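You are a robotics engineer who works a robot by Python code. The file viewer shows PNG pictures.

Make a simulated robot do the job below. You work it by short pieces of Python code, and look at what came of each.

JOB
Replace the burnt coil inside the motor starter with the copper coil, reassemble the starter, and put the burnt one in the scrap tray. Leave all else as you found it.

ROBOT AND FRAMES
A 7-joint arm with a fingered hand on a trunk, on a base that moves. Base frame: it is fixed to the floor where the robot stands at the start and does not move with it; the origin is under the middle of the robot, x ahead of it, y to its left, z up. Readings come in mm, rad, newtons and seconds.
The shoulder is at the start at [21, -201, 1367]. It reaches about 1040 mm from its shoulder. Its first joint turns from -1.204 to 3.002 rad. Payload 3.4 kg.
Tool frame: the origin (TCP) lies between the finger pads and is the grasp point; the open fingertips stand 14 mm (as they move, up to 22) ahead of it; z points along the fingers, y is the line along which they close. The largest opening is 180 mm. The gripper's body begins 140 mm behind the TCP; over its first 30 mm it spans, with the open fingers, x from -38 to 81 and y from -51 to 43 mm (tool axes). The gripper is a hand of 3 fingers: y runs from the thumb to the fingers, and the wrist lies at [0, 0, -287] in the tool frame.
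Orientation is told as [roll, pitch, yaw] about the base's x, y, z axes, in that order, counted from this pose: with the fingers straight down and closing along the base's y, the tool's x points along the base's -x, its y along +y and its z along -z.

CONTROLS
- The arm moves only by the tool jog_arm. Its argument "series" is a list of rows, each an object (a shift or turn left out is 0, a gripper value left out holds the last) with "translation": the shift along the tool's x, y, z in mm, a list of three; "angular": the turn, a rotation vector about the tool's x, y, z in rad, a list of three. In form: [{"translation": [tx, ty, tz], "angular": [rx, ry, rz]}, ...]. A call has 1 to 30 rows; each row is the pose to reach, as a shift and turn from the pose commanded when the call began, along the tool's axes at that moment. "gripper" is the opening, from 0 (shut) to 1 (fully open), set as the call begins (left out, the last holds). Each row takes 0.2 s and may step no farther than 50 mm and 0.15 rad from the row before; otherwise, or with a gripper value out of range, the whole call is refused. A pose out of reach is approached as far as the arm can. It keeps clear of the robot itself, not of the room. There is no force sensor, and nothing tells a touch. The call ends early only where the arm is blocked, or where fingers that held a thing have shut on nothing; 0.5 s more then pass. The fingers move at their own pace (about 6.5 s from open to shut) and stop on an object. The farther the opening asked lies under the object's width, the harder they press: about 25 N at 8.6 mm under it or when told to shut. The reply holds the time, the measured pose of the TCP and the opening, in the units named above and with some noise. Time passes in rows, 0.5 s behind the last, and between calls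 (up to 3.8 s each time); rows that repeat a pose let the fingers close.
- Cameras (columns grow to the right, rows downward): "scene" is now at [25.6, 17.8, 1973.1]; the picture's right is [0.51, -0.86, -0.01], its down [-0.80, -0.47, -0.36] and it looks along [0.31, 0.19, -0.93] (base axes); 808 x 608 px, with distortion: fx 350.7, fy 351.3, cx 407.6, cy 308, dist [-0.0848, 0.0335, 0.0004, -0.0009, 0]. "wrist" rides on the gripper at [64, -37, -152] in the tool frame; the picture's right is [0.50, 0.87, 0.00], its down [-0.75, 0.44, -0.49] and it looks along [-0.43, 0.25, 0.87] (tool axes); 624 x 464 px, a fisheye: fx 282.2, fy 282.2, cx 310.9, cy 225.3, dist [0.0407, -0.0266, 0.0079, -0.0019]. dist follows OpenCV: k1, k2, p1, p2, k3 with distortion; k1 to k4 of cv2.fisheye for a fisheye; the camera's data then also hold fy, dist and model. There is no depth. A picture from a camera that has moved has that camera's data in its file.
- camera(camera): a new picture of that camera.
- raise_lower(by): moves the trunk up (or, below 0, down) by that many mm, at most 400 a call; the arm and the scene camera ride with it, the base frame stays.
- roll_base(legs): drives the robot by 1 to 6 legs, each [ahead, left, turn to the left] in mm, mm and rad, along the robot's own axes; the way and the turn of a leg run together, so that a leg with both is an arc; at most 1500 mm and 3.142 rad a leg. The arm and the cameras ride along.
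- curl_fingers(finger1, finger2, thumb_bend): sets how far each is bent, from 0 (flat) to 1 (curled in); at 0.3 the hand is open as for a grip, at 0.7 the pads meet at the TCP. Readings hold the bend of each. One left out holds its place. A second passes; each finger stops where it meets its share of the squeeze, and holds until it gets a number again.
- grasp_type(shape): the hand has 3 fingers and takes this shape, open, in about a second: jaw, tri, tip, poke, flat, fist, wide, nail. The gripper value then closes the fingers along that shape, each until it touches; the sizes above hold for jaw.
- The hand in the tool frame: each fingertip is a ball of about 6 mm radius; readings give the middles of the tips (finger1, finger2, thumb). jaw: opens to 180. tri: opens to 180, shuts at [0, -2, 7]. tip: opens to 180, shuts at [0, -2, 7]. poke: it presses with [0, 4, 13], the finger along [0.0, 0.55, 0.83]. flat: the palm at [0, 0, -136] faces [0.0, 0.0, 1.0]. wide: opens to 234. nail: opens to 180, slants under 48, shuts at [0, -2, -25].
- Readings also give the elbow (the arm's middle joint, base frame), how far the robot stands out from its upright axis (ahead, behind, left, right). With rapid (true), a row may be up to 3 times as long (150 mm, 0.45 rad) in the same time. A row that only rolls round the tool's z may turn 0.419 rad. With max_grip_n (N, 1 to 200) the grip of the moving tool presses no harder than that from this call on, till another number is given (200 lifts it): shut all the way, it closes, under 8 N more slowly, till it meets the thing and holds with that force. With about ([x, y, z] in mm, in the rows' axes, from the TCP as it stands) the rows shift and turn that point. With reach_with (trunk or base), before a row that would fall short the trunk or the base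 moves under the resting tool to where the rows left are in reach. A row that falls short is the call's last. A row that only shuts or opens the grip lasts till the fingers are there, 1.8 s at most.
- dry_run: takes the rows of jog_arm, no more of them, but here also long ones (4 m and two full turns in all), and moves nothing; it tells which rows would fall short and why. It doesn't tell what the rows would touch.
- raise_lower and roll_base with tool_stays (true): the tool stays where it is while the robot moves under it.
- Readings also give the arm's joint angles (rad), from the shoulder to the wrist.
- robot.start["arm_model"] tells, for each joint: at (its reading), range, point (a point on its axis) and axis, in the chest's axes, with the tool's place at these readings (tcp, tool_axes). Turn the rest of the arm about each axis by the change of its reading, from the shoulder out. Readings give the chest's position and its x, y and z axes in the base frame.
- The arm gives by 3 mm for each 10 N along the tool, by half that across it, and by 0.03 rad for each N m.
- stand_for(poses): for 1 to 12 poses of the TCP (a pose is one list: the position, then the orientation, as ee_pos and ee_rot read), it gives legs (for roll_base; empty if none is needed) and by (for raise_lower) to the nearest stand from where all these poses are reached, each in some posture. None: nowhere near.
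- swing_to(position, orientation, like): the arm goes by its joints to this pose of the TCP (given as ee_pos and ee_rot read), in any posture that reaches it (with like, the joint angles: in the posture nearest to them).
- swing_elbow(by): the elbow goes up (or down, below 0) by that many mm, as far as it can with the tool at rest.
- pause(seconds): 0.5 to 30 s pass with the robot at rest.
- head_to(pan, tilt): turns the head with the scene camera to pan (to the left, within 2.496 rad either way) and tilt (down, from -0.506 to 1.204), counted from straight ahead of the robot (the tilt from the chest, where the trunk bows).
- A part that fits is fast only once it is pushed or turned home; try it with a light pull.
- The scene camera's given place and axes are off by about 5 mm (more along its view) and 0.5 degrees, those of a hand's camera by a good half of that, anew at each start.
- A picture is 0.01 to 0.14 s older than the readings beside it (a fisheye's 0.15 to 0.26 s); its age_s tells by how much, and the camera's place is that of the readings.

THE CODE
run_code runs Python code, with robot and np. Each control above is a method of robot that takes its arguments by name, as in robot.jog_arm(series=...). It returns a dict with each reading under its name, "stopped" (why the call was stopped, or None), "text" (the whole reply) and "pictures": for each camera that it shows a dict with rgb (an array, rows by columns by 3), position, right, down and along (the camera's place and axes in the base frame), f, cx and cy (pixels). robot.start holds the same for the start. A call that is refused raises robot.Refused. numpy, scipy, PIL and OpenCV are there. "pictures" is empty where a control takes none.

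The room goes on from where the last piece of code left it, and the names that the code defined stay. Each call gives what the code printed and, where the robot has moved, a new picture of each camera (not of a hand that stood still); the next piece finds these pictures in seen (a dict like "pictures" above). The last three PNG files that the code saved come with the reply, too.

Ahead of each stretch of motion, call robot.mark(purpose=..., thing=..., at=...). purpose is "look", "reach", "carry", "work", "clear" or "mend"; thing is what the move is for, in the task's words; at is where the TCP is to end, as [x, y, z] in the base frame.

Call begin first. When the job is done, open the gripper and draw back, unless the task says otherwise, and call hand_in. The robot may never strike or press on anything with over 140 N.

Request:
begin()

```text
The code runs in /workdir/runs/start0.
time: 0.0
ee_pos: [473.6, -408.9, 1028.1]
ee_rot: [-0.003, 0.001, 0.001]
opening: 180.0
shape: jaw
bend: [0.3, 0.3, 0.3]
fingertips: [[81.9, 48.1, 6.7], [-82.3, 46.8, 6.6], [-0.7, -96.0, 6.4]]
joint angles: [0.871, 1.267, -0.89, 2.061, 1.395, -1.667, -0.853]
elbow: [138.5, -560.2, 1292.0]
trunk travel left (down, up): [-472.0, 70.0]
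robot x, y, heading: [3.0, -4.3, 0.0]
stands out: [566.0, 255.0, 235.0, 648.0]
chest position: [3.9, -7.5, 1366.2]
chest axes: [[1.0, 0.0, -0.0046], [0.0, 1.0, 0.0057], [0.0046, -0.0057, 1.0]]
head pan, tilt: [0.532, 1.201]
at 0 s; pictures: scene, wrist
```

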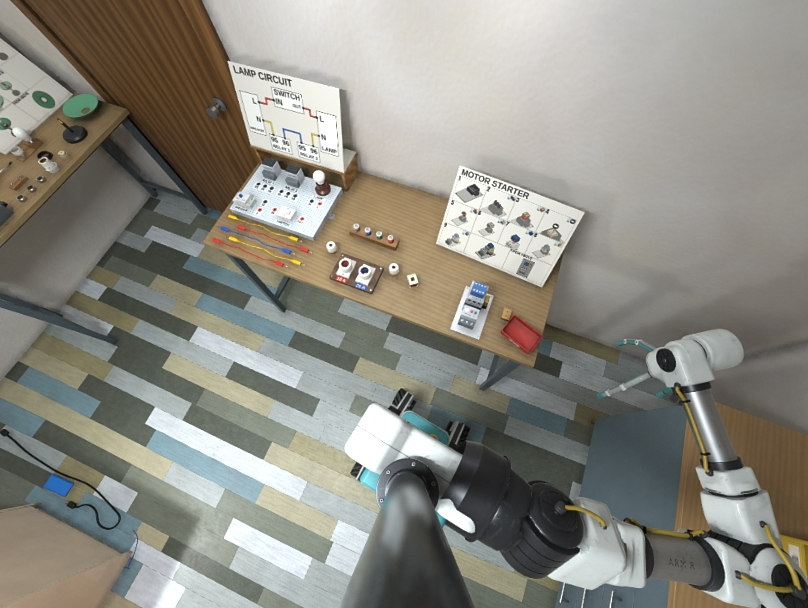

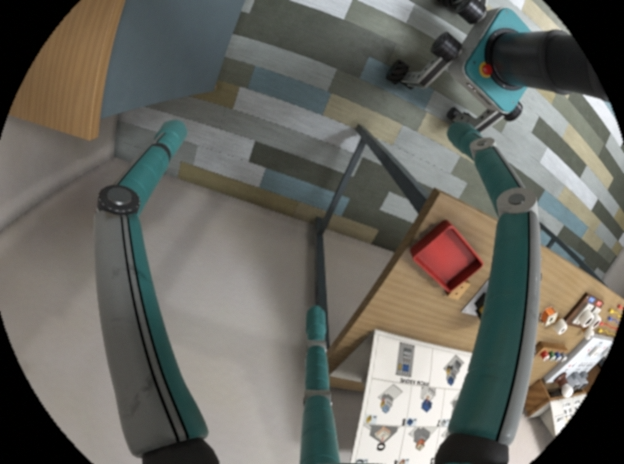

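```python
import cv2, json
from PIL import Image
s=robot.start
for k,v in s.items():
    if k not in('pictures','text'): print(k, v)
for c,p in s['pictures'].items():
    print(c,{k:v for k,v in p.items() if k!='rgb'})
def crop(p,x0,y0,x1,y1,sc,name):
    im=p['rgb'] if isinstance(p,dict) else p
    c=im[y0:y1,x0:x1]
    c=cv2.resize(c,None,fx=sc,fy=sc,interpolation=cv2.INTER_CUBIC)
    Image.fromarray(c).save(name)
crop(s['pictures']['scene'],390,150,610,380,5,'a.png')
crop(s['pictures']['wrist'],330,190,624,464,4,'b.png')
```

```text
stopped None
time 0.0
ee_pos [473.6, -408.9, 1028.1]
ee_rot [-0.003, 0.001, 0.001]
opening 180.0
shape jaw
bend [0.3, 0.3, 0.3]
fingertips [[81.9, 48.1, 6.7], [-82.3, 46.8, 6.6], [-0.7, -96.0, 6.4]]
joint angles [0.871, 1.267, -0.89, 2.061, 1.395, -1.667, -0.853]
elbow [138.5, -560.2, 1292.0]
trunk travel left (down, up) [-472.0, 70.0]
robot x, y, heading [3.0, -4.3, 0.0]
stands out [566.0, 255.0, 235.0, 648.0]
chest position [3.9, -7.5, 1366.2]
chest axes [[1.0, 0.0, -0.0046], [0.0, 1.0, 0.0057], [0.0046, -0.0057, 1.0]]
head pan, tilt [0.532, 1.201]
arm_model {'at': [0.87022, 1.26676, -0.88925, 2.06176, 1.39487, -1.66592, -0.85399], 'range': [[-1.15192, 2.96706], [-0.40143, 2.56563], [-2.56563, 2.56563], [0.03491, 2.51327], [-2.86234, 2.86234], [-2.00713, 2.00713], [-3.00197, 3.00197]], 'point': [[17.2, -118.3, 1.3], [17.2, -193.2, 1.7], [43.7, -303.5, -19.9], [136.6, -553.3, -70.1], [243.1, -502.4, -64.9], [467.7, -394.1, -41.8], [468.1, -394.7, -96.8]], 'axis': [[0.0, -1.0, 0.0057], [-0.6431, -0.0043, -0.7658], [0.2292, -0.9552, -0.1871], [0.0391, -0.183, 0.9823], [0.7496, 0.6554, 0.0922], [0.6573, -0.7535, 0.0117], [0.0056, -0.0107, -0.9999]], 'slides': [False, False, False, False, False, False, False], 'tcp': [469.3, -397.1, -329.0],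 'tool_axes': [[-1.0, -0.0005, -0.0056], [-0.0005, 0.9999, -0.0107], [0.0056, -0.0107, -0.9999]]}
scene {'position': array([  25.6,   17.8, 1973.1]), 'right': array([ 0.5072, -0.8618, -0.0059]), 'down': array([-0.804 , -0.4707, -0.3634]), 'along': array([ 0.3104,  0.1891, -0.9316]), 'f': 350.7, 'cx': 407.6, 'cy': 308.0, 'fy': 351.3, 'dist': array([-0.0848,  0.0335,  0.0004, -0.0009,  0.    ]), 'model': 'radial', 'age_s': 0.101}
wrist {'position': array([ 408.8, -444.5, 1181.1]), 'right': array([-0.4994,  0.8664,  0.0015]), 'down': array([0.7555, 0.4346, 0.4901]), 'along': array([ 0.424 ,  0.2458, -0.8717]), 'f': 282.2, 'cx': 310.9, 'cy': 225.3, 'fy': 282.2, 'dist': array([ 0.0407, -0.0266,  0.0079, -0.0019]), 'model': 'fisheye', 'age_s': 0.218}
at 0 s; pictures: a.png, b.png
```

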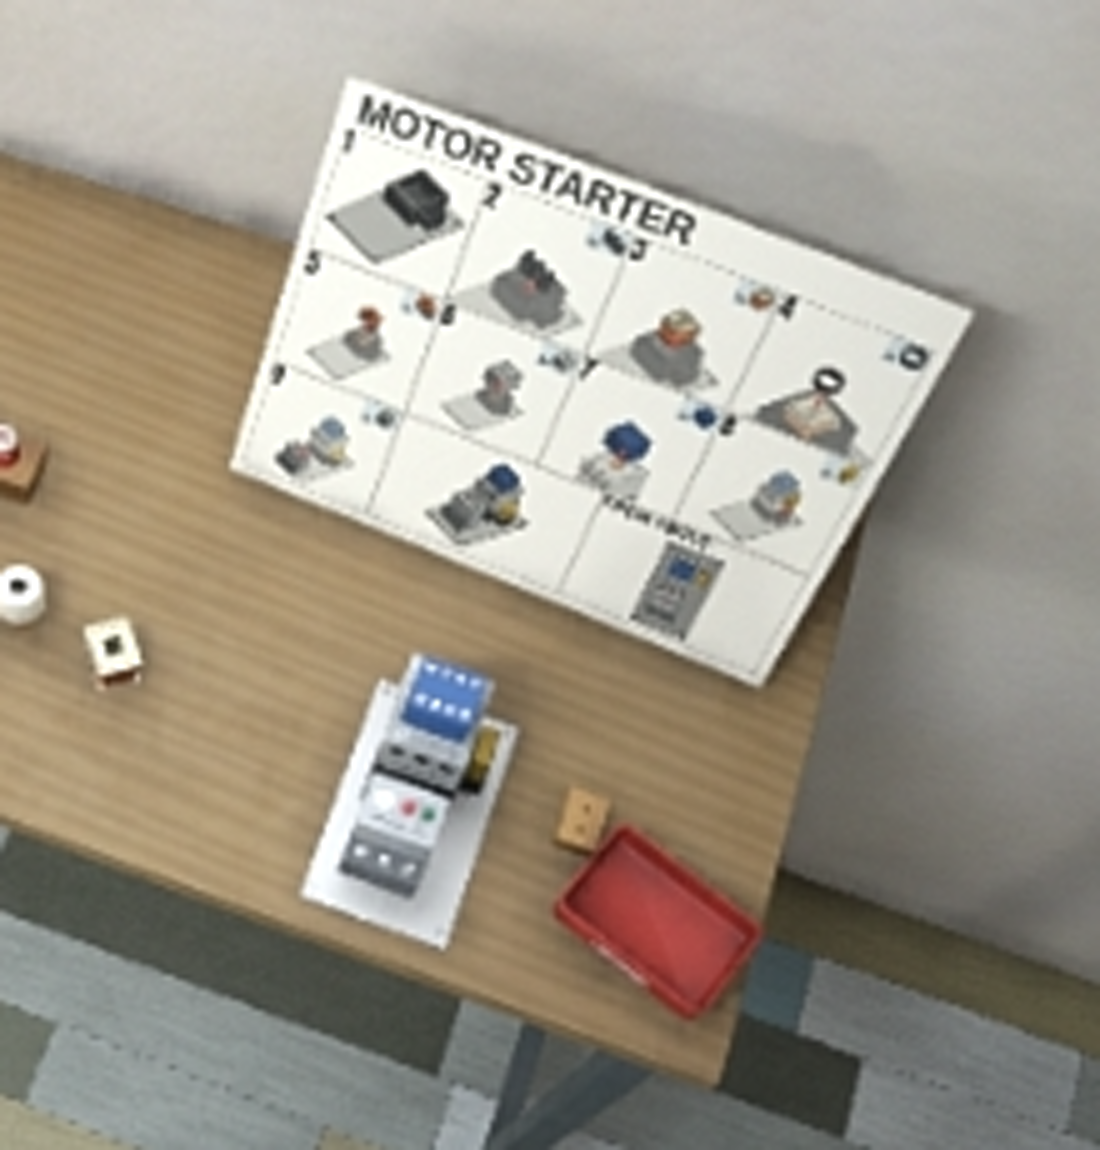

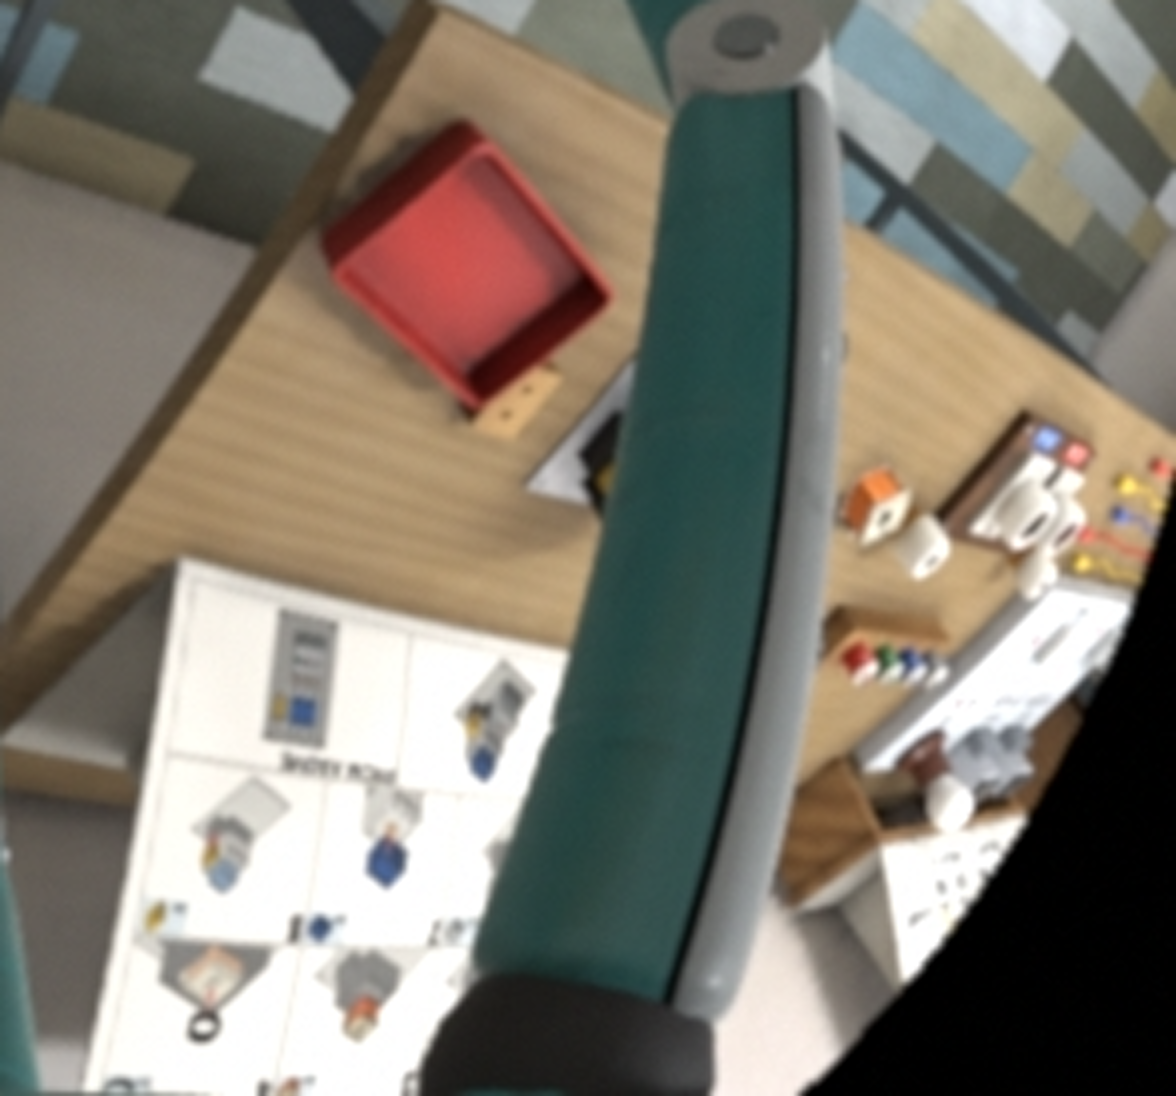

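```python
from scipy.spatial.transform import Rotation as Rot
from scipy.optimize import least_squares
np.set_printoptions(precision=1,suppress=True,linewidth=160)
def Kof(p): return np.array([[p['f'],0,p['cx']],[0,p.get('fy',p['f']),p['cy']],[0,0,1.]])
def Rof(p):
    M=np.array([p['right'],p['down'],p['along']],float).T
    u,_,vt=np.linalg.svd(M); return u@vt
def ray(p,u,v):
    pt=np.array([[[u,v]]],float)
    if p['model']=='fisheye':
        x=(u-p['cx'])/p['f']; y=(v-p['cy'])/p['fy']; td=np.hypot(x,y); k=p['dist']; t=td
        for _ in range(20):
            t2=t*t; f=t*(1+k[0]*t2+k[1]*t2**2+k[2]*t2**3+k[3]*t2**4)-td
            t-=f/(1+3*k[0]*t2+5*k[1]*t2**2+7*k[2]*t2**3+9*k[3]*t2**4)
        d=np.array([np.sin(t)*x/max(td,1e-9),np.sin(t)*y/max(td,1e-9),np.cos(t)])
    else:
        n=cv2.undistortPointsIter(pt,Kof(p),np.array(p['dist'],float),None,None,(3,50,1e-9))[0,0]
        d=np.array([n[0],n[1],1.]); d/=np.linalg.norm(d)
    return np.array(p['position'],float),Rof(p)@d
def proj(p,X):
    X=np.atleast_2d(np.array(X,float)); c=(X-p['position'])@Rof(p)
    if p['model']=='fisheye':
        r=np.hypot(c[:,0],c[:,1]); t=np.arctan2(r,c[:,2]); k=p['dist']; t2=t*t
        td=t*(1+k[0]*t2+k[1]*t2**2+k[2]*t2**3+k[3]*t2**4)
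        return np.c_[p['cx']+p['f']*td*c[:,0]/np.maximum(r,1e-9),p['cy']+p['fy']*td*c[:,1]/np.maximum(r,1e-9)]
    return cv2.projectPoints(c,np.zeros(3),np.zeros(3),Kof(p),np.array(p['dist'],float))[0][:,0]
def onz(p,u,v,z):
    o,d=ray(p,u,v); return o+d*(z-o[2])/d[2]
def tri(*obs):
    A=np.zeros((3,3));b=np.zeros(3);rs=[]
    for p,u,v in obs:
        o,d=ray(p,u,v); M=np.eye(3)-np.outer(d,d); A+=M;b+=M@o; rs.append((o,M))
    X=np.linalg.solve(A,b); return X,[round(float(np.linalg.norm(M@(X-o))),1) for o,M in rs]
S0=s['pictures']['scene'];W0=s['pictures']['wrist']
A=lambda x,y:(S0,390+(x+.5)/5-.5,150+(y+.5)/5-.5)
B=lambda x,y:(W0,330+(x+.5)/4-.5,190+(y+.5)/4-.5)
print('table corner',tri(A(720,1083),B(440,10)))
print('poster BR',tri(A(762,686),B(182,560)))
print('plate far right',tri(A(518,727),B(527,487)))
print('coil hole',tri(A(113,646),B(885,516)))
print('tray',tri(A(762,935),B(322,245)),tri(A(692,1018),B(470,120)),tri(A(555,910),B(612,295)),tri(A(622,826),B(475,410)))
print('block holes',tri(A(587,808),B(506,414)),tri(A(581,829),B(528,389)))
```

```text
table corner (array([ 439.5, -215.6,  833. ]), [1.0, 1.0])
poster BR (array([ 716.1, -127.1,  837. ]), [2.8, 2.8])
plate far right (array([600.5,  11.7, 833. ]), [1.3, 1.3])
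coil hole (array([502. , 287. , 854.4]), [0.1, 0.1])
tray (array([ 538.7, -198. ,  845.8]), [2.7, 2.7]) (array([ 466.1, -180.1,  841.7]), [0.2, 0.2]) (array([487.1, -67.4, 850.6]), [2.5, 2.5]) (array([563.2, -82.1, 852.7]), [1.5, 1.5])
block holes (array([563.9, -56. , 845.6]), [0.8, 0.8]) (array([547.5, -58.8, 846.7]), [0.5, 0.5])
at 0 s; pictures: none, as the robot has not moved
```

```python
def shot(cam,n=4):
    ps=[robot.camera(camera=cam)['pictures'][cam] for _ in range(n)]
    p=dict(ps[-1]); p['rgb']=np.mean([q['rgb'].astype(float) for q in ps],0).round().astype(np.uint8)
    for k in('position','right','down','along'): p[k]=np.mean([q[k] for q in ps],0)
    return p
def ortho(p,x0,x1,y0,y1,z,sc,name=None,grid=50):
    xs=np.arange(x1,x0,-1/sc); ys=np.arange(y1,y0,-1/sc)
    X,Y=np.meshgrid(xs,ys,indexing='ij')
    uv=proj(p,np.c_[X.ravel(),Y.ravel(),np.full(X.size,z)]).astype(np.float32)
    im=cv2.remap(p['rgb'],uv[:,0].reshape(X.shape),uv[:,1].reshape(X.shape),cv2.INTER_CUBIC)
    if grid:
        ov=im.copy()
        for x in np.arange(np.ceil(x0/grid)*grid,x1,grid):
            r=int(round((x1-x)*sc)); cv2.line(ov,(0,r),(im.shape[1],r),(0,255,255),1)
        for y in np.arange(np.ceil(y0/grid)*grid,y1,grid):
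            c=int(round((y1-y)*sc)); cv2.line(ov,(c,0),(c,im.shape[0]),(0,255,255),1)
        im=cv2.addWeighted(im,.72,ov,.28,0)
        for x in np.arange(np.ceil(x0/grid)*grid,x1,grid):
            cv2.putText(im,'%d'%x,(2,int(round((x1-x)*sc))-2),0,.4,(255,0,255),1)
        for y in np.arange(np.ceil(y0/grid)*grid,y1,grid):
            cv2.putText(im,'%d'%y,(int(round((y1-y)*sc))+2,12),0,.4,(255,0,255),1)
    if name: Image.fromarray(im).save(name)
    return im
r=robot.camera(camera='scene'); print(r['text'])
S1=shot('scene',8)
ortho(S1,350,900,-300,650,832,1.3,'a.png')
crop(S1,430,155,595,295,7,'b.png')
```

```text
taken
at 0 s; pictures: a.png, b.png
```

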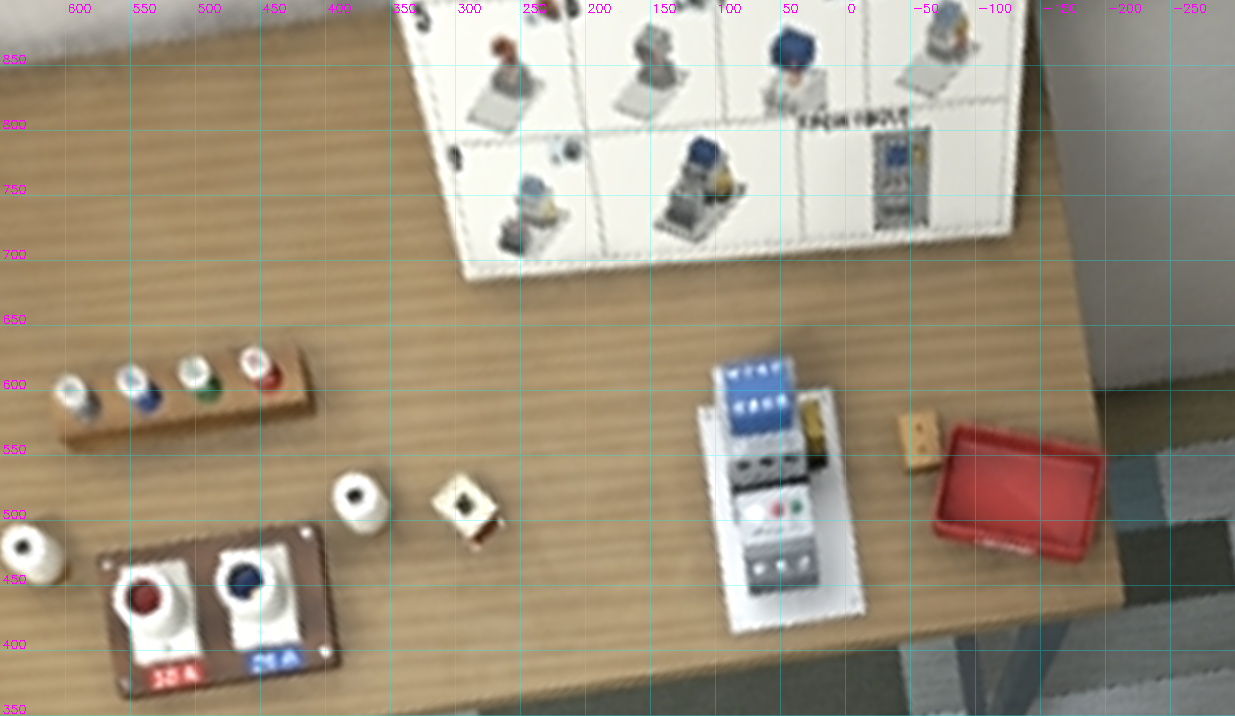

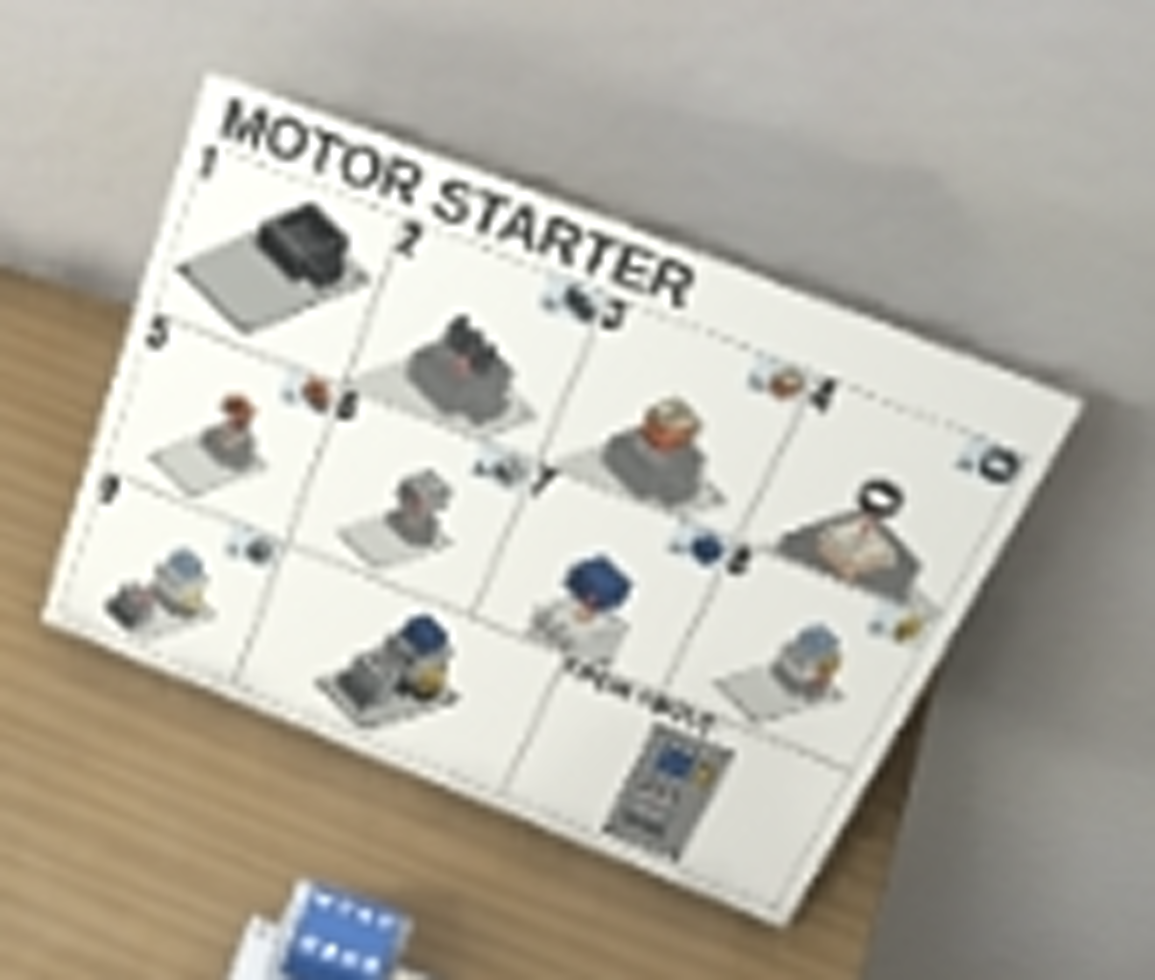

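```python
C=lambda x,y:(430+(x+.5)/7-.5,155+(y+.5)/7-.5)
uv=np.array([C(42,620),C(786,926),C(1084,402),C(208,72)])
def postc(q):
    x,y,yaw,tilt,w,h=q
    e=np.array([np.sin(yaw),-np.cos(yaw),0]); f=np.array([np.cos(yaw)*np.cos(tilt),np.sin(yaw)*np.cos(tilt),np.sin(tilt)])
    o=np.array([x,y,837.]); return np.array([o,o+e*w,o+e*w+f*h,o+f*h])
r=least_squares(lambda q:(proj(S1,postc(q))-uv).ravel(),[690,290,.07,.8,420,300]); print(r.x.round(3).tolist(),r.fun); PQ=r.x; print(postc(PQ))
R0=np.diag([-1.,1,-1])
def Rt(rpy): return Rot.from_euler('xyz',rpy).as_matrix()@R0
def rpy_of(R): return Rot.from_matrix(R@R0).as_euler('xyz')
print(Rt(s['ee_rot']).T@(W0['position']-s['ee_pos']), (Rt(s['ee_rot']).T@Rof(W0)).T.round(3).tolist())
print(robot.stand_for(poses=[[560,60,860,0,0,0.14],[502,287,845,0,0,0.14],[502,287,845,0,0,0.7],[520,-130,880,0,0,0.14],[620,250,850,0,0,0.14]]))
print([m for m in dir(robot) if not m.startswith('_')])
```

```text
[682.727, 290.437, 0.086, 1.047, 419.219, 299.226] [-0.  -0.1 -0.1  0.   0.1 -0.1  0.   0.1]
[[ 682.7  290.4  837. ]
 [ 718.6 -127.2  837. ]
 [ 867.8 -114.4 1096.1]
 [ 831.9  303.2 1096.1]]
[  65.   -36.  -152.8] [[0.498, 0.867, -0.004], [-0.756, 0.432, -0.492], [-0.425, 0.248, 0.87]]
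{'stopped': None, 'text': 'legs: [[150.0, 150.0, 0.0]]\nby: 0.0', 'legs': [[150.0, 150.0, 0.0]], 'by': 0.0, 'pictures': {}}
['Refused', 'start']
at 0 s; pictures: scene, wrist
```

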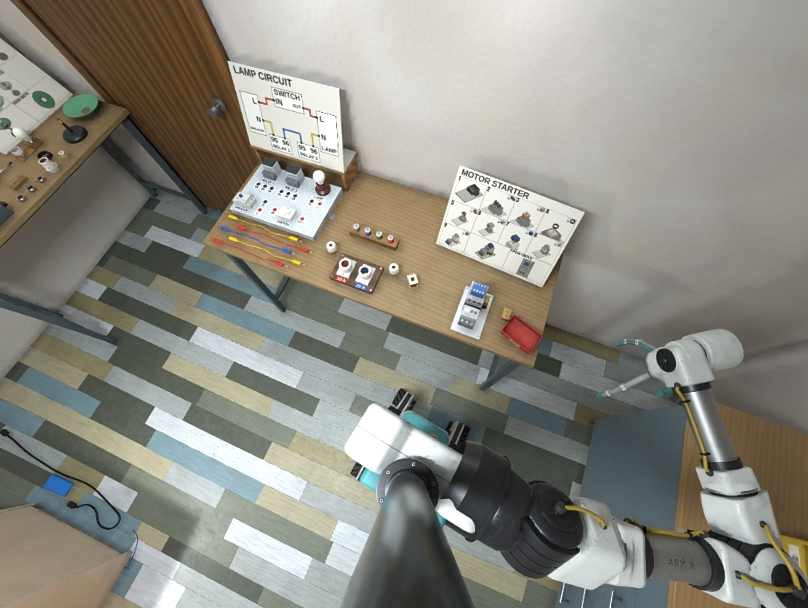

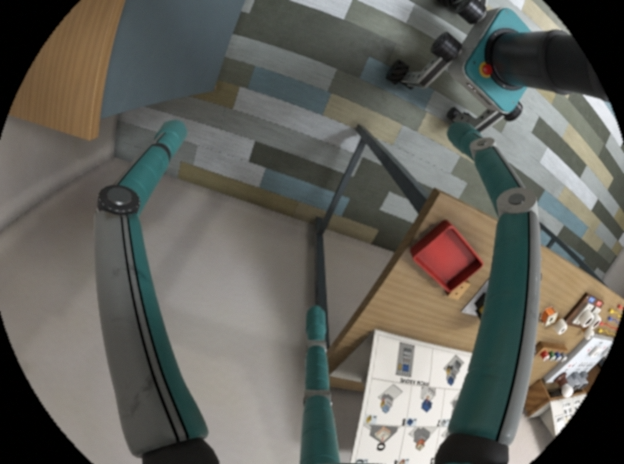

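```python
robot.mark(purpose="reach",thing="motor starter",at=[514,-159,1028])
r=robot.roll_base(legs=[[40,250,0]]); print(r['text'])
r=robot.head_to(pan=-0.3,tilt=1.1); print(r['text'])
S2=shot('scene',6); W2=shot('wrist',6)
ortho(S2,350,900,-300,650,832,1.3,'a.png')
crop(W2,0,0,624,464,2,'b.png')
```

```text
time: 2.5
ee_pos: [512.1, -158.8, 1029.0]
ee_rot: [-0.003, 0.001, 0.001]
opening: 180.0
shape: jaw
bend: [0.3, 0.3, 0.3]
fingertips: [[81.9, 48.1, 6.7], [-82.3, 46.8, 6.6], [-0.7, -96.0, 6.4]]
joint angles: [0.871, 1.267, -0.888, 2.063, 1.396, -1.667, -0.853]
elbow: [178.7, -311.3, 1290.3]
trunk travel left (down, up): [-472.0, 70.0]
robot x, y, heading: [40.2, 246.0, -0.006]
stands out: [566.0, 273.0, 261.0, 648.0]
chest position: [42.5, 242.4, 1365.5]
chest axes: [[1.0, -0.0015, -0.0047], [0.0016, 1.0, 0.0054], [0.0047, -0.0054, 1.0]]
head pan, tilt: [0.532, 1.201]
time: 4.0
ee_pos: [513.3, -160.8, 1028.4]
ee_rot: [-0.001, 0.001, -0.001]
opening: 180.0
shape: jaw
bend: [0.3, 0.3, 0.3]
fingertips: [[81.9, 48.1, 6.7], [-82.3, 46.8, 6.6], [-0.7, -96.0, 6.4]]
joint angles: [0.871, 1.267, -0.888, 2.061, 1.396, -1.667, -0.855]
elbow: [177.2, -309.3, 1291.3]
trunk travel left (down, up): [-472.0, 70.0]
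robot x, y, heading: [39.5, 244.5, -0.001]
stands out: [566.0, 273.0, 260.0, 648.0]
chest position: [43.6, 241.7, 1366.2]
chest axes: [[1.0, -0.0016, -0.0046], [0.0016, 1.0, 0.0056], [0.0046, -0.0056, 1.0]]
head pan, tilt: [-0.3, 1.101]
at 4 s; pictures: scene, wrist, a.png, b.png
```

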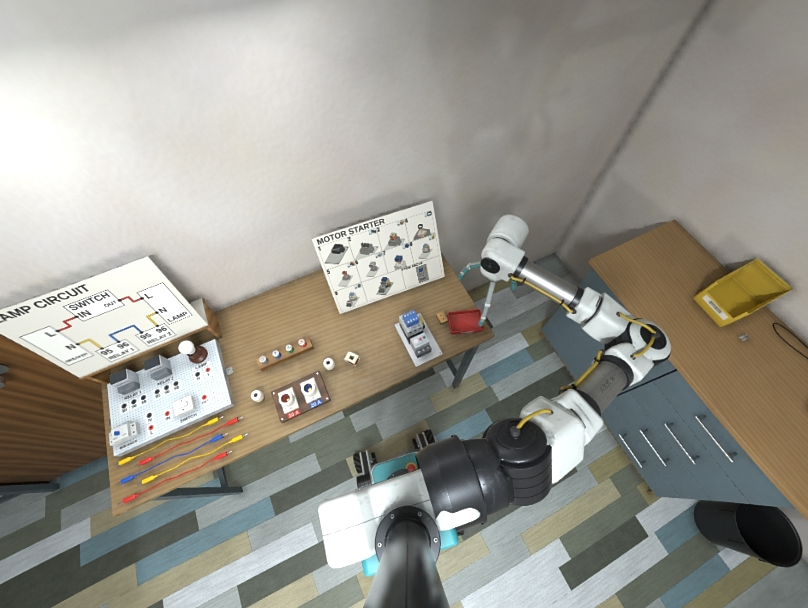

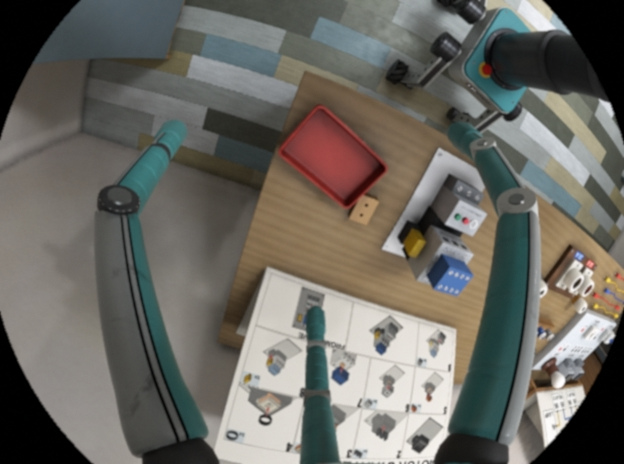

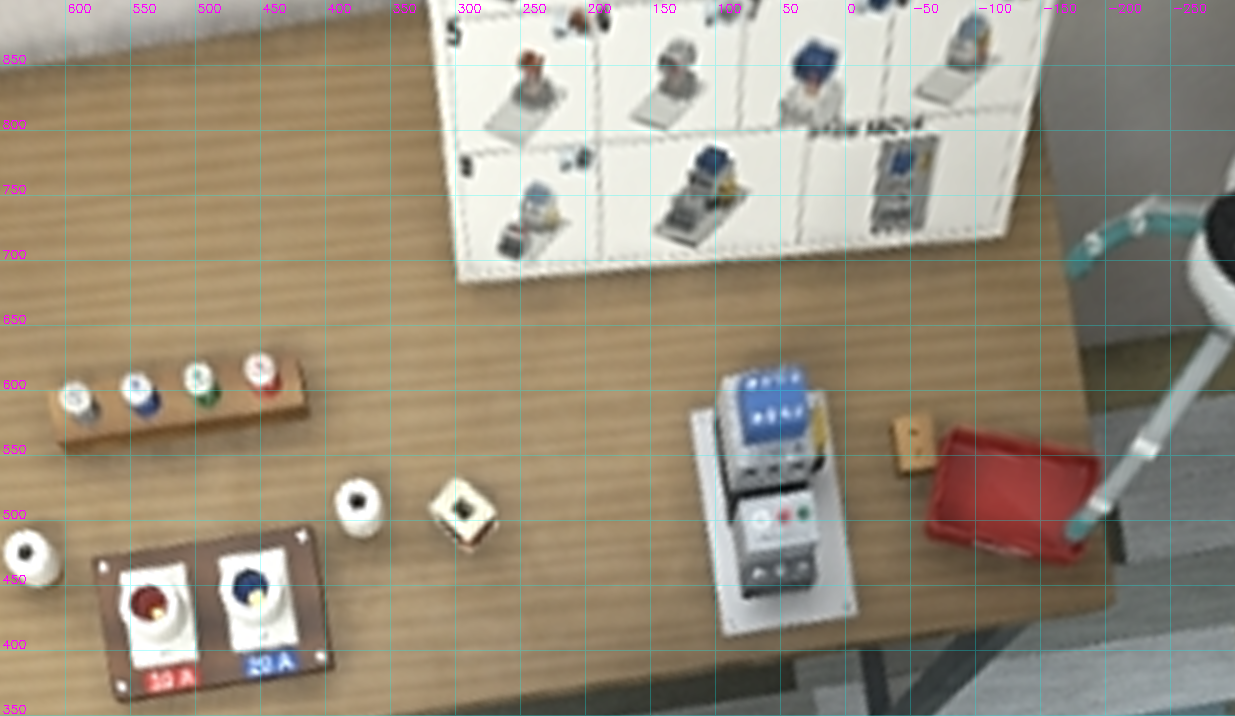

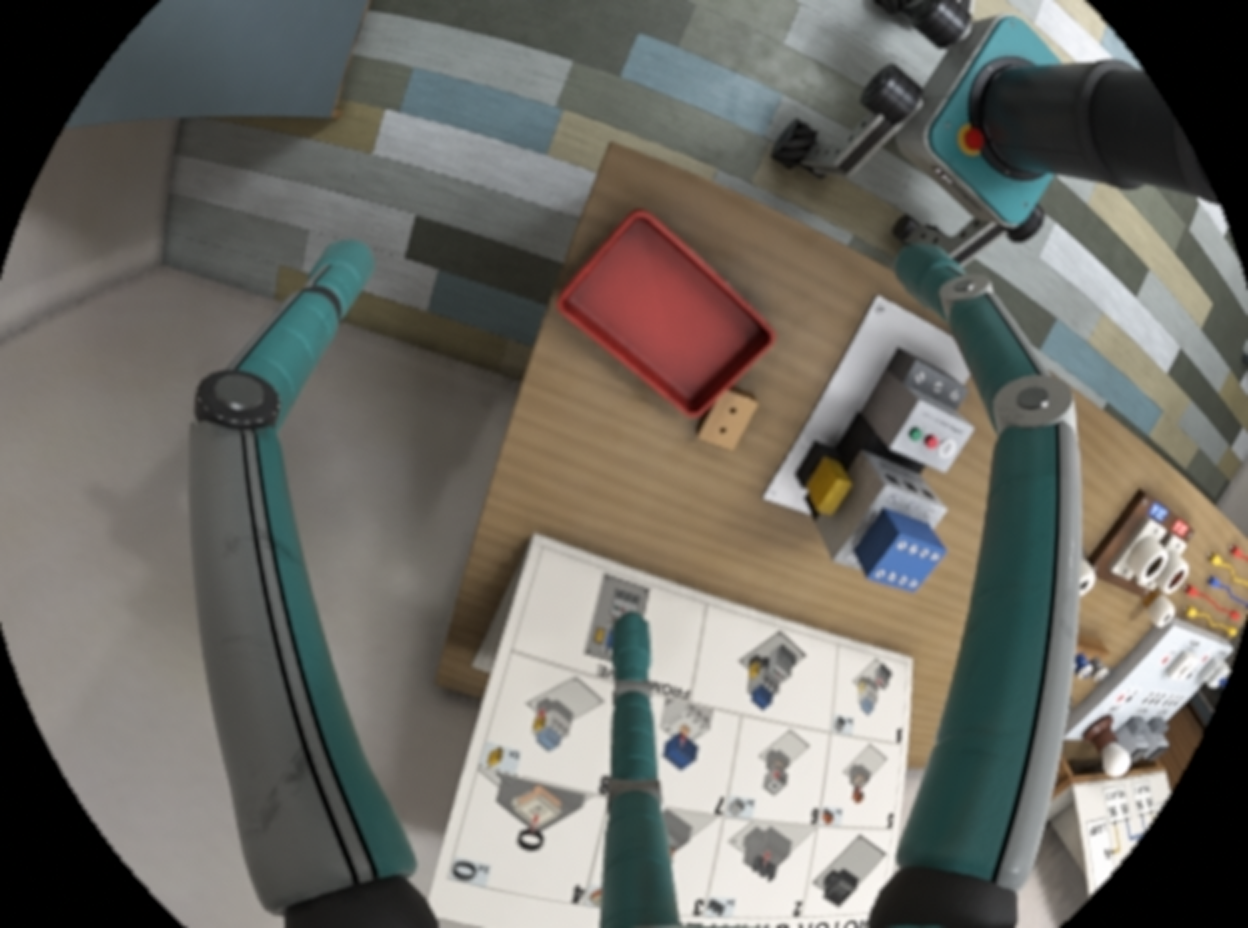

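```python
def poster(p,name,sc=3.0):
    c=postc(PQ); w,h=PQ[4],PQ[5]
    a=np.arange(-10,w+10,1/sc)/w; b=np.arange(h+10,-10,-1/sc)/h
    Bq,Aq=np.meshgrid(b,a,indexing='ij')
    X=c[0]+Aq.ravel()[:,None]*(c[1]-c[0])+Bq.ravel()[:,None]*(c[3]-c[0])
    uv=proj(p,X).astype(np.float32)
    im=cv2.remap(p['rgb'],uv[:,0].reshape(Aq.shape),uv[:,1].reshape(Aq.shape),cv2.INTER_CUBIC)
    Image.fromarray(im).save(name)
def view(p,X,half,name=None,n=900,up=(0,0,1),gam=1.0):
    o=np.array(p['position']); d=np.array(X,float)-o; L=np.linalg.norm(d); d/=L
    rr=np.cross(d,up); rr/=np.linalg.norm(rr); dn=np.cross(d,rr)
    t=np.linspace(-half,half,n); V,U=np.meshgrid(t,t,indexing='ij')
    uv=proj(p,np.array(X)+U.ravel()[:,None]*rr+V.ravel()[:,None]*dn).astype(np.float32)
    im=cv2.remap(p['rgb'],uv[:,0].reshape(U.shape),uv[:,1].reshape(U.shape),cv2.INTER_CUBIC)
    if gam!=1: im=(255*(im/255.)**gam).astype(np.uint8)
    if name: Image.fromarray(im).save(name)
    return im
def sharp(p,a=1.2,sg=1.2):
    q=dict(p); f=p['rgb'].astype(np.float32); q['rgb']=np.clip(f+a*(f-cv2.GaussianBlur(f,(0,0),sg)),0,255).astype(np.uint8); return q
poster(sharp(W2),'a.png')
view(sharp(W2),[520,50,870],110,'b.png',gam=.7)
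for i in range(5):
    r=robot.camera(camera='wrist'); p=r['pictures']['wrist']; print(p['position'],p['along'].round(4).tolist(),list(r.keys()))
```

```text
[ 448.9 -196.7 1181.9] [0.4241, 0.2473, -0.8712] ['stopped', 'text', 'taken', 'pictures']
[ 448.9 -196.7 1181.9] [0.4241, 0.2473, -0.8712] ['stopped', 'text', 'taken', 'pictures']
[ 448.9 -196.7 1181.9] [0.4241, 0.2473, -0.8712] ['stopped', 'text', 'taken', 'pictures']
[ 448.9 -196.7 1181.9] [0.4241, 0.2473, -0.8712] ['stopped', 'text', 'taken', 'pictures']
[ 448.9 -196.7 1181.9] [0.4241, 0.2473, -0.8712] ['stopped', 'text', 'taken', 'pictures']
at 4 s; pictures: a.png, b.png
```

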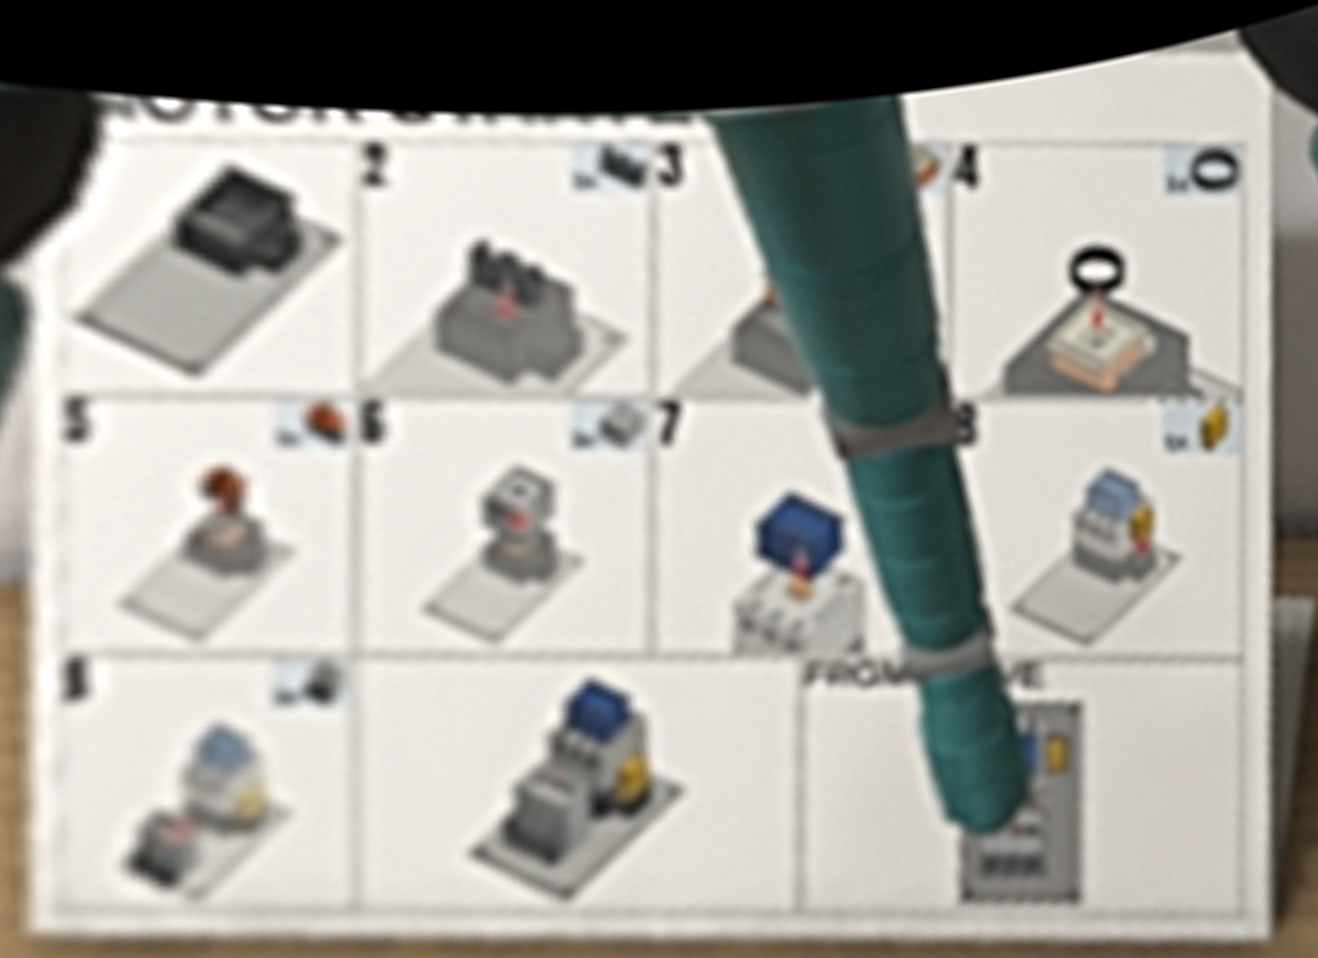

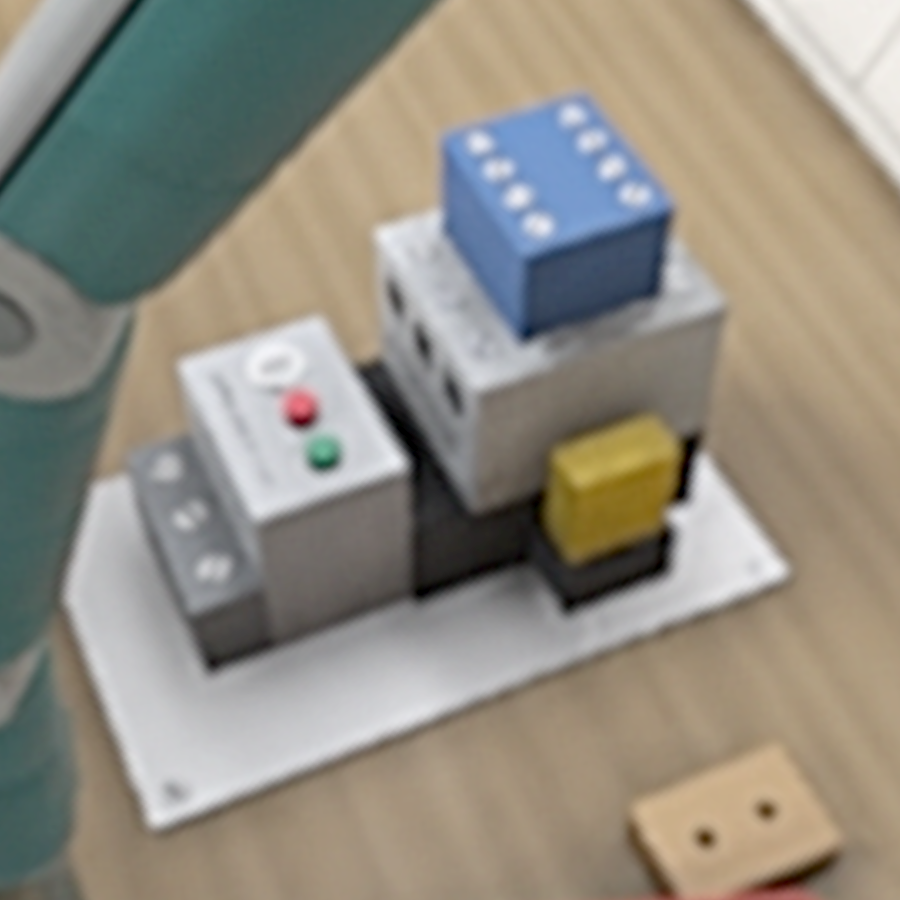

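```python
def vpix(p,X,half,n=900,up=(0,0,1)):
    o=np.array(p['position']); d=np.array(X,float)-o; d/=np.linalg.norm(d)
    rr=np.cross(d,up); rr/=np.linalg.norm(rr); dn=np.cross(d,rr)
    def f(x,y):
        u,v=proj(p,np.array(X)+(x/(n-1)*2-1)*half*rr+(y/(n-1)*2-1)*half*dn)[0]; return (p,u,v)
    return f
a=view(sharp(S1),[520,50,870],110,gam=.8,n=700); b=view(sharp(S2),[520,50,870],110,gam=.8,n=700)
Image.fromarray(np.hstack([a,b])).save('a.png')
V=vpix(W2,[520,50,870],110)
for n,q in dict(plateFR=(155,828),plateBR=(790,572),screwFR=(174,792),screwBR=(754,566),relayFR=(212,668),baseFR=(417,597),sockFR=(567,609),sockBR=(670,570),baseBR=(688,500)).items():
    print(n,onz(*V(*q),835))
```

```text
plateFR [432.1 -11.5 835. ]
plateBR [600.6  14.4 835. ]
screwFR [437.9  -3.7 835. ]
screwBR [592.5  18.7 835. ]
relayFR [452.7  27.1 835. ]
baseFR [506.6  33.4 835. ]
sockFR [542.   19.4 835. ]
sockBR [571.3  23.5 835. ]
baseBR [584.   43.5 835. ]
at 4 s; pictures: a.png
```

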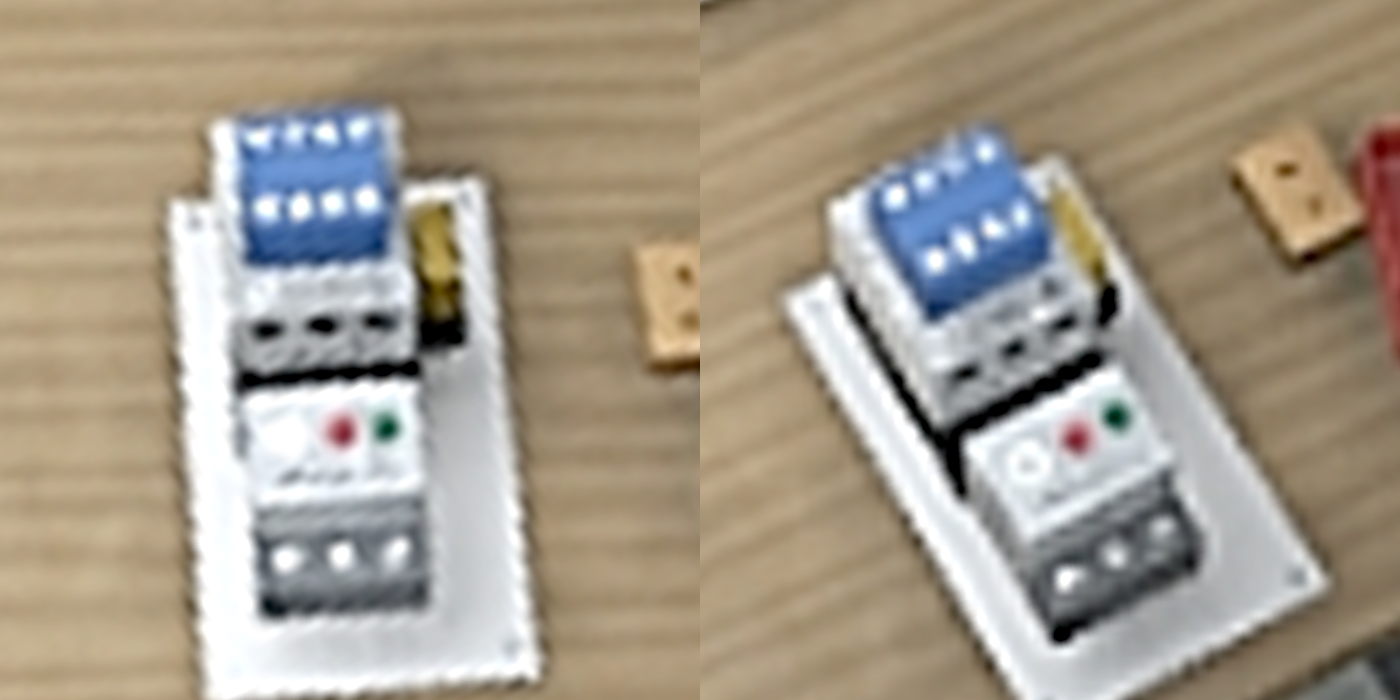

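```python
CP=np.array([513.0,-159.7,1028.5]); CR=Rt([0,0,0]); LOG=[]
def rows_for(wps,speed=40,aspeed=0.13,nmin=2,ease=True):
    # wps: list of (pos,R) -> rows along the polyline with eased ends
    P=[CP]+[np.array(w[0],float) for w in wps]; Rs=[CR]+[w[1] for w in wps]
    L=[max(np.linalg.norm(P[i+1]-P[i])/speed,Rot.from_matrix(Rs[i].T@Rs[i+1]).magnitude()/aspeed,1e-6) for i in range(len(wps))]
    cum=np.r_[0,np.cumsum(L)]; n=max(nmin,int(np.ceil(cum[-1]+(1 if ease else 0))))
    w=np.ones(n)
    if ease and n>2: w[0]=w[-1]=.5
    ss=np.cumsum(w)/w.sum()*cum[-1]; rows=[]
    for t in ss:
        i=min(np.searchsorted(cum,t,side='right')-1,len(L)-1); f=min((t-cum[i])/L[i],1)
        p=P[i]+f*(P[i+1]-P[i]); R=Rs[i]@Rot.from_rotvec(f*Rot.from_matrix(Rs[i].T@Rs[i+1]).as_rotvec()).as_matrix()
        rows.append(dict(translation=(CR.T@(p-CP)).tolist(),angular=Rot.from_matrix(CR.T@R).as_rotvec().tolist()))
    return rows
def brief(r):
    print('t',r.get('time'),'stopped',r['stopped'],'| cmd',CP,rpy_of(CR).round(3).tolist(),'| pos',r['ee_pos'],r['ee_rot'],'| open',r['opening'],r['bend'],r['fingertips'])
    known=('time','ee_pos','ee_rot','opening','shape','bend','fingertips','joint angles','elbow','trunk travel','robot x','stands out','chest','head pan')
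    for l in r['text'].split('\n'):
        if not l.startswith(known): print('   !',l)
def go(wps,speed=40,aspeed=0.13,hold=0,nmin=2,ease=True,**kw):
    global CP,CR,last
    wps=[(w[0],(Rt([0,0,w[1]]) if np.isscalar(w[1]) else (Rt(w[1]) if np.ndim(w[1])==1 else w[1]))) for w in wps]
    rows=rows_for(wps,speed,aspeed,nmin,ease); rows+= [rows[-1]]*hold
    r=robot.jog_arm(series=rows,**kw); last=r
    CP=np.array(wps[-1][0],float); CR=wps[-1][1]
    LOG.append((CP.copy(),CR.copy(),{k:v for k,v in r.items() if k not in('pictures','text')})); brief(r); return r
robot.mark(purpose="reach",thing="blue top block of the motor starter",at=[548,66,1000])
r=go([([548,66,1000],0.15)],gripper=0.7)
print(r['text'])
W3=shot('wrist',6); S3=shot('scene',4)
crop(sharp(W3),0,0,624,464,2,'a.png'); poster(sharp(W3),'b.png'); view(sharp(W3),[530,60,880],90,'c.png',gam=.7,up=(1,0.15,0))
```

```text
t 6.6 stopped None | cmd [ 548.   66. 1000.] [0.0, 0.0, 0.15] | pos [545.6, 69.4, 998.6] [-0.001, 0.005, 0.148] | open 125.8 [0.42, 0.42, 0.42] [[60.0, 34.1, 7.0], [-60.1, 34.4, 7.5], [-0.3, -70.5, 6.5]]
   ! joints allow a turn about the tool's z of: [3.665, -2.443]
time: 6.6
ee_pos: [545.6, 69.4, 998.6]
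ee_rot: [-0.001, 0.005, 0.148]
opening: 125.8
shape: jaw
bend: [0.42, 0.42, 0.42]
fingertips: [[60.0, 34.1, 7.0], [-60.1, 34.4, 7.5], [-0.3, -70.5, 6.5]]
joint angles: [1.018, 0.796, -1.117, 2.075, 1.251, -1.784, -0.56]
elbow: [312.2, -208.0, 1222.9]
joints allow a turn about the tool's z of: [3.665, -2.443]
trunk travel left (down, up): [-472.0, 70.0]
robot x, y, heading: [39.5, 244.5, -0.001]
stands out: [580.0, 272.0, 261.0, 540.0]
chest position: [45.3, 242.7, 1366.7]
chest axes: [[1.0, -0.0015, -0.0053], [0.0016, 1.0, 0.0041], [0.0053, -0.0041, 1.0]]
head pan, tilt: [-0.3, 1.101]
at 7 s; pictures: scene, wrist, a.png, b.png, c.png
```

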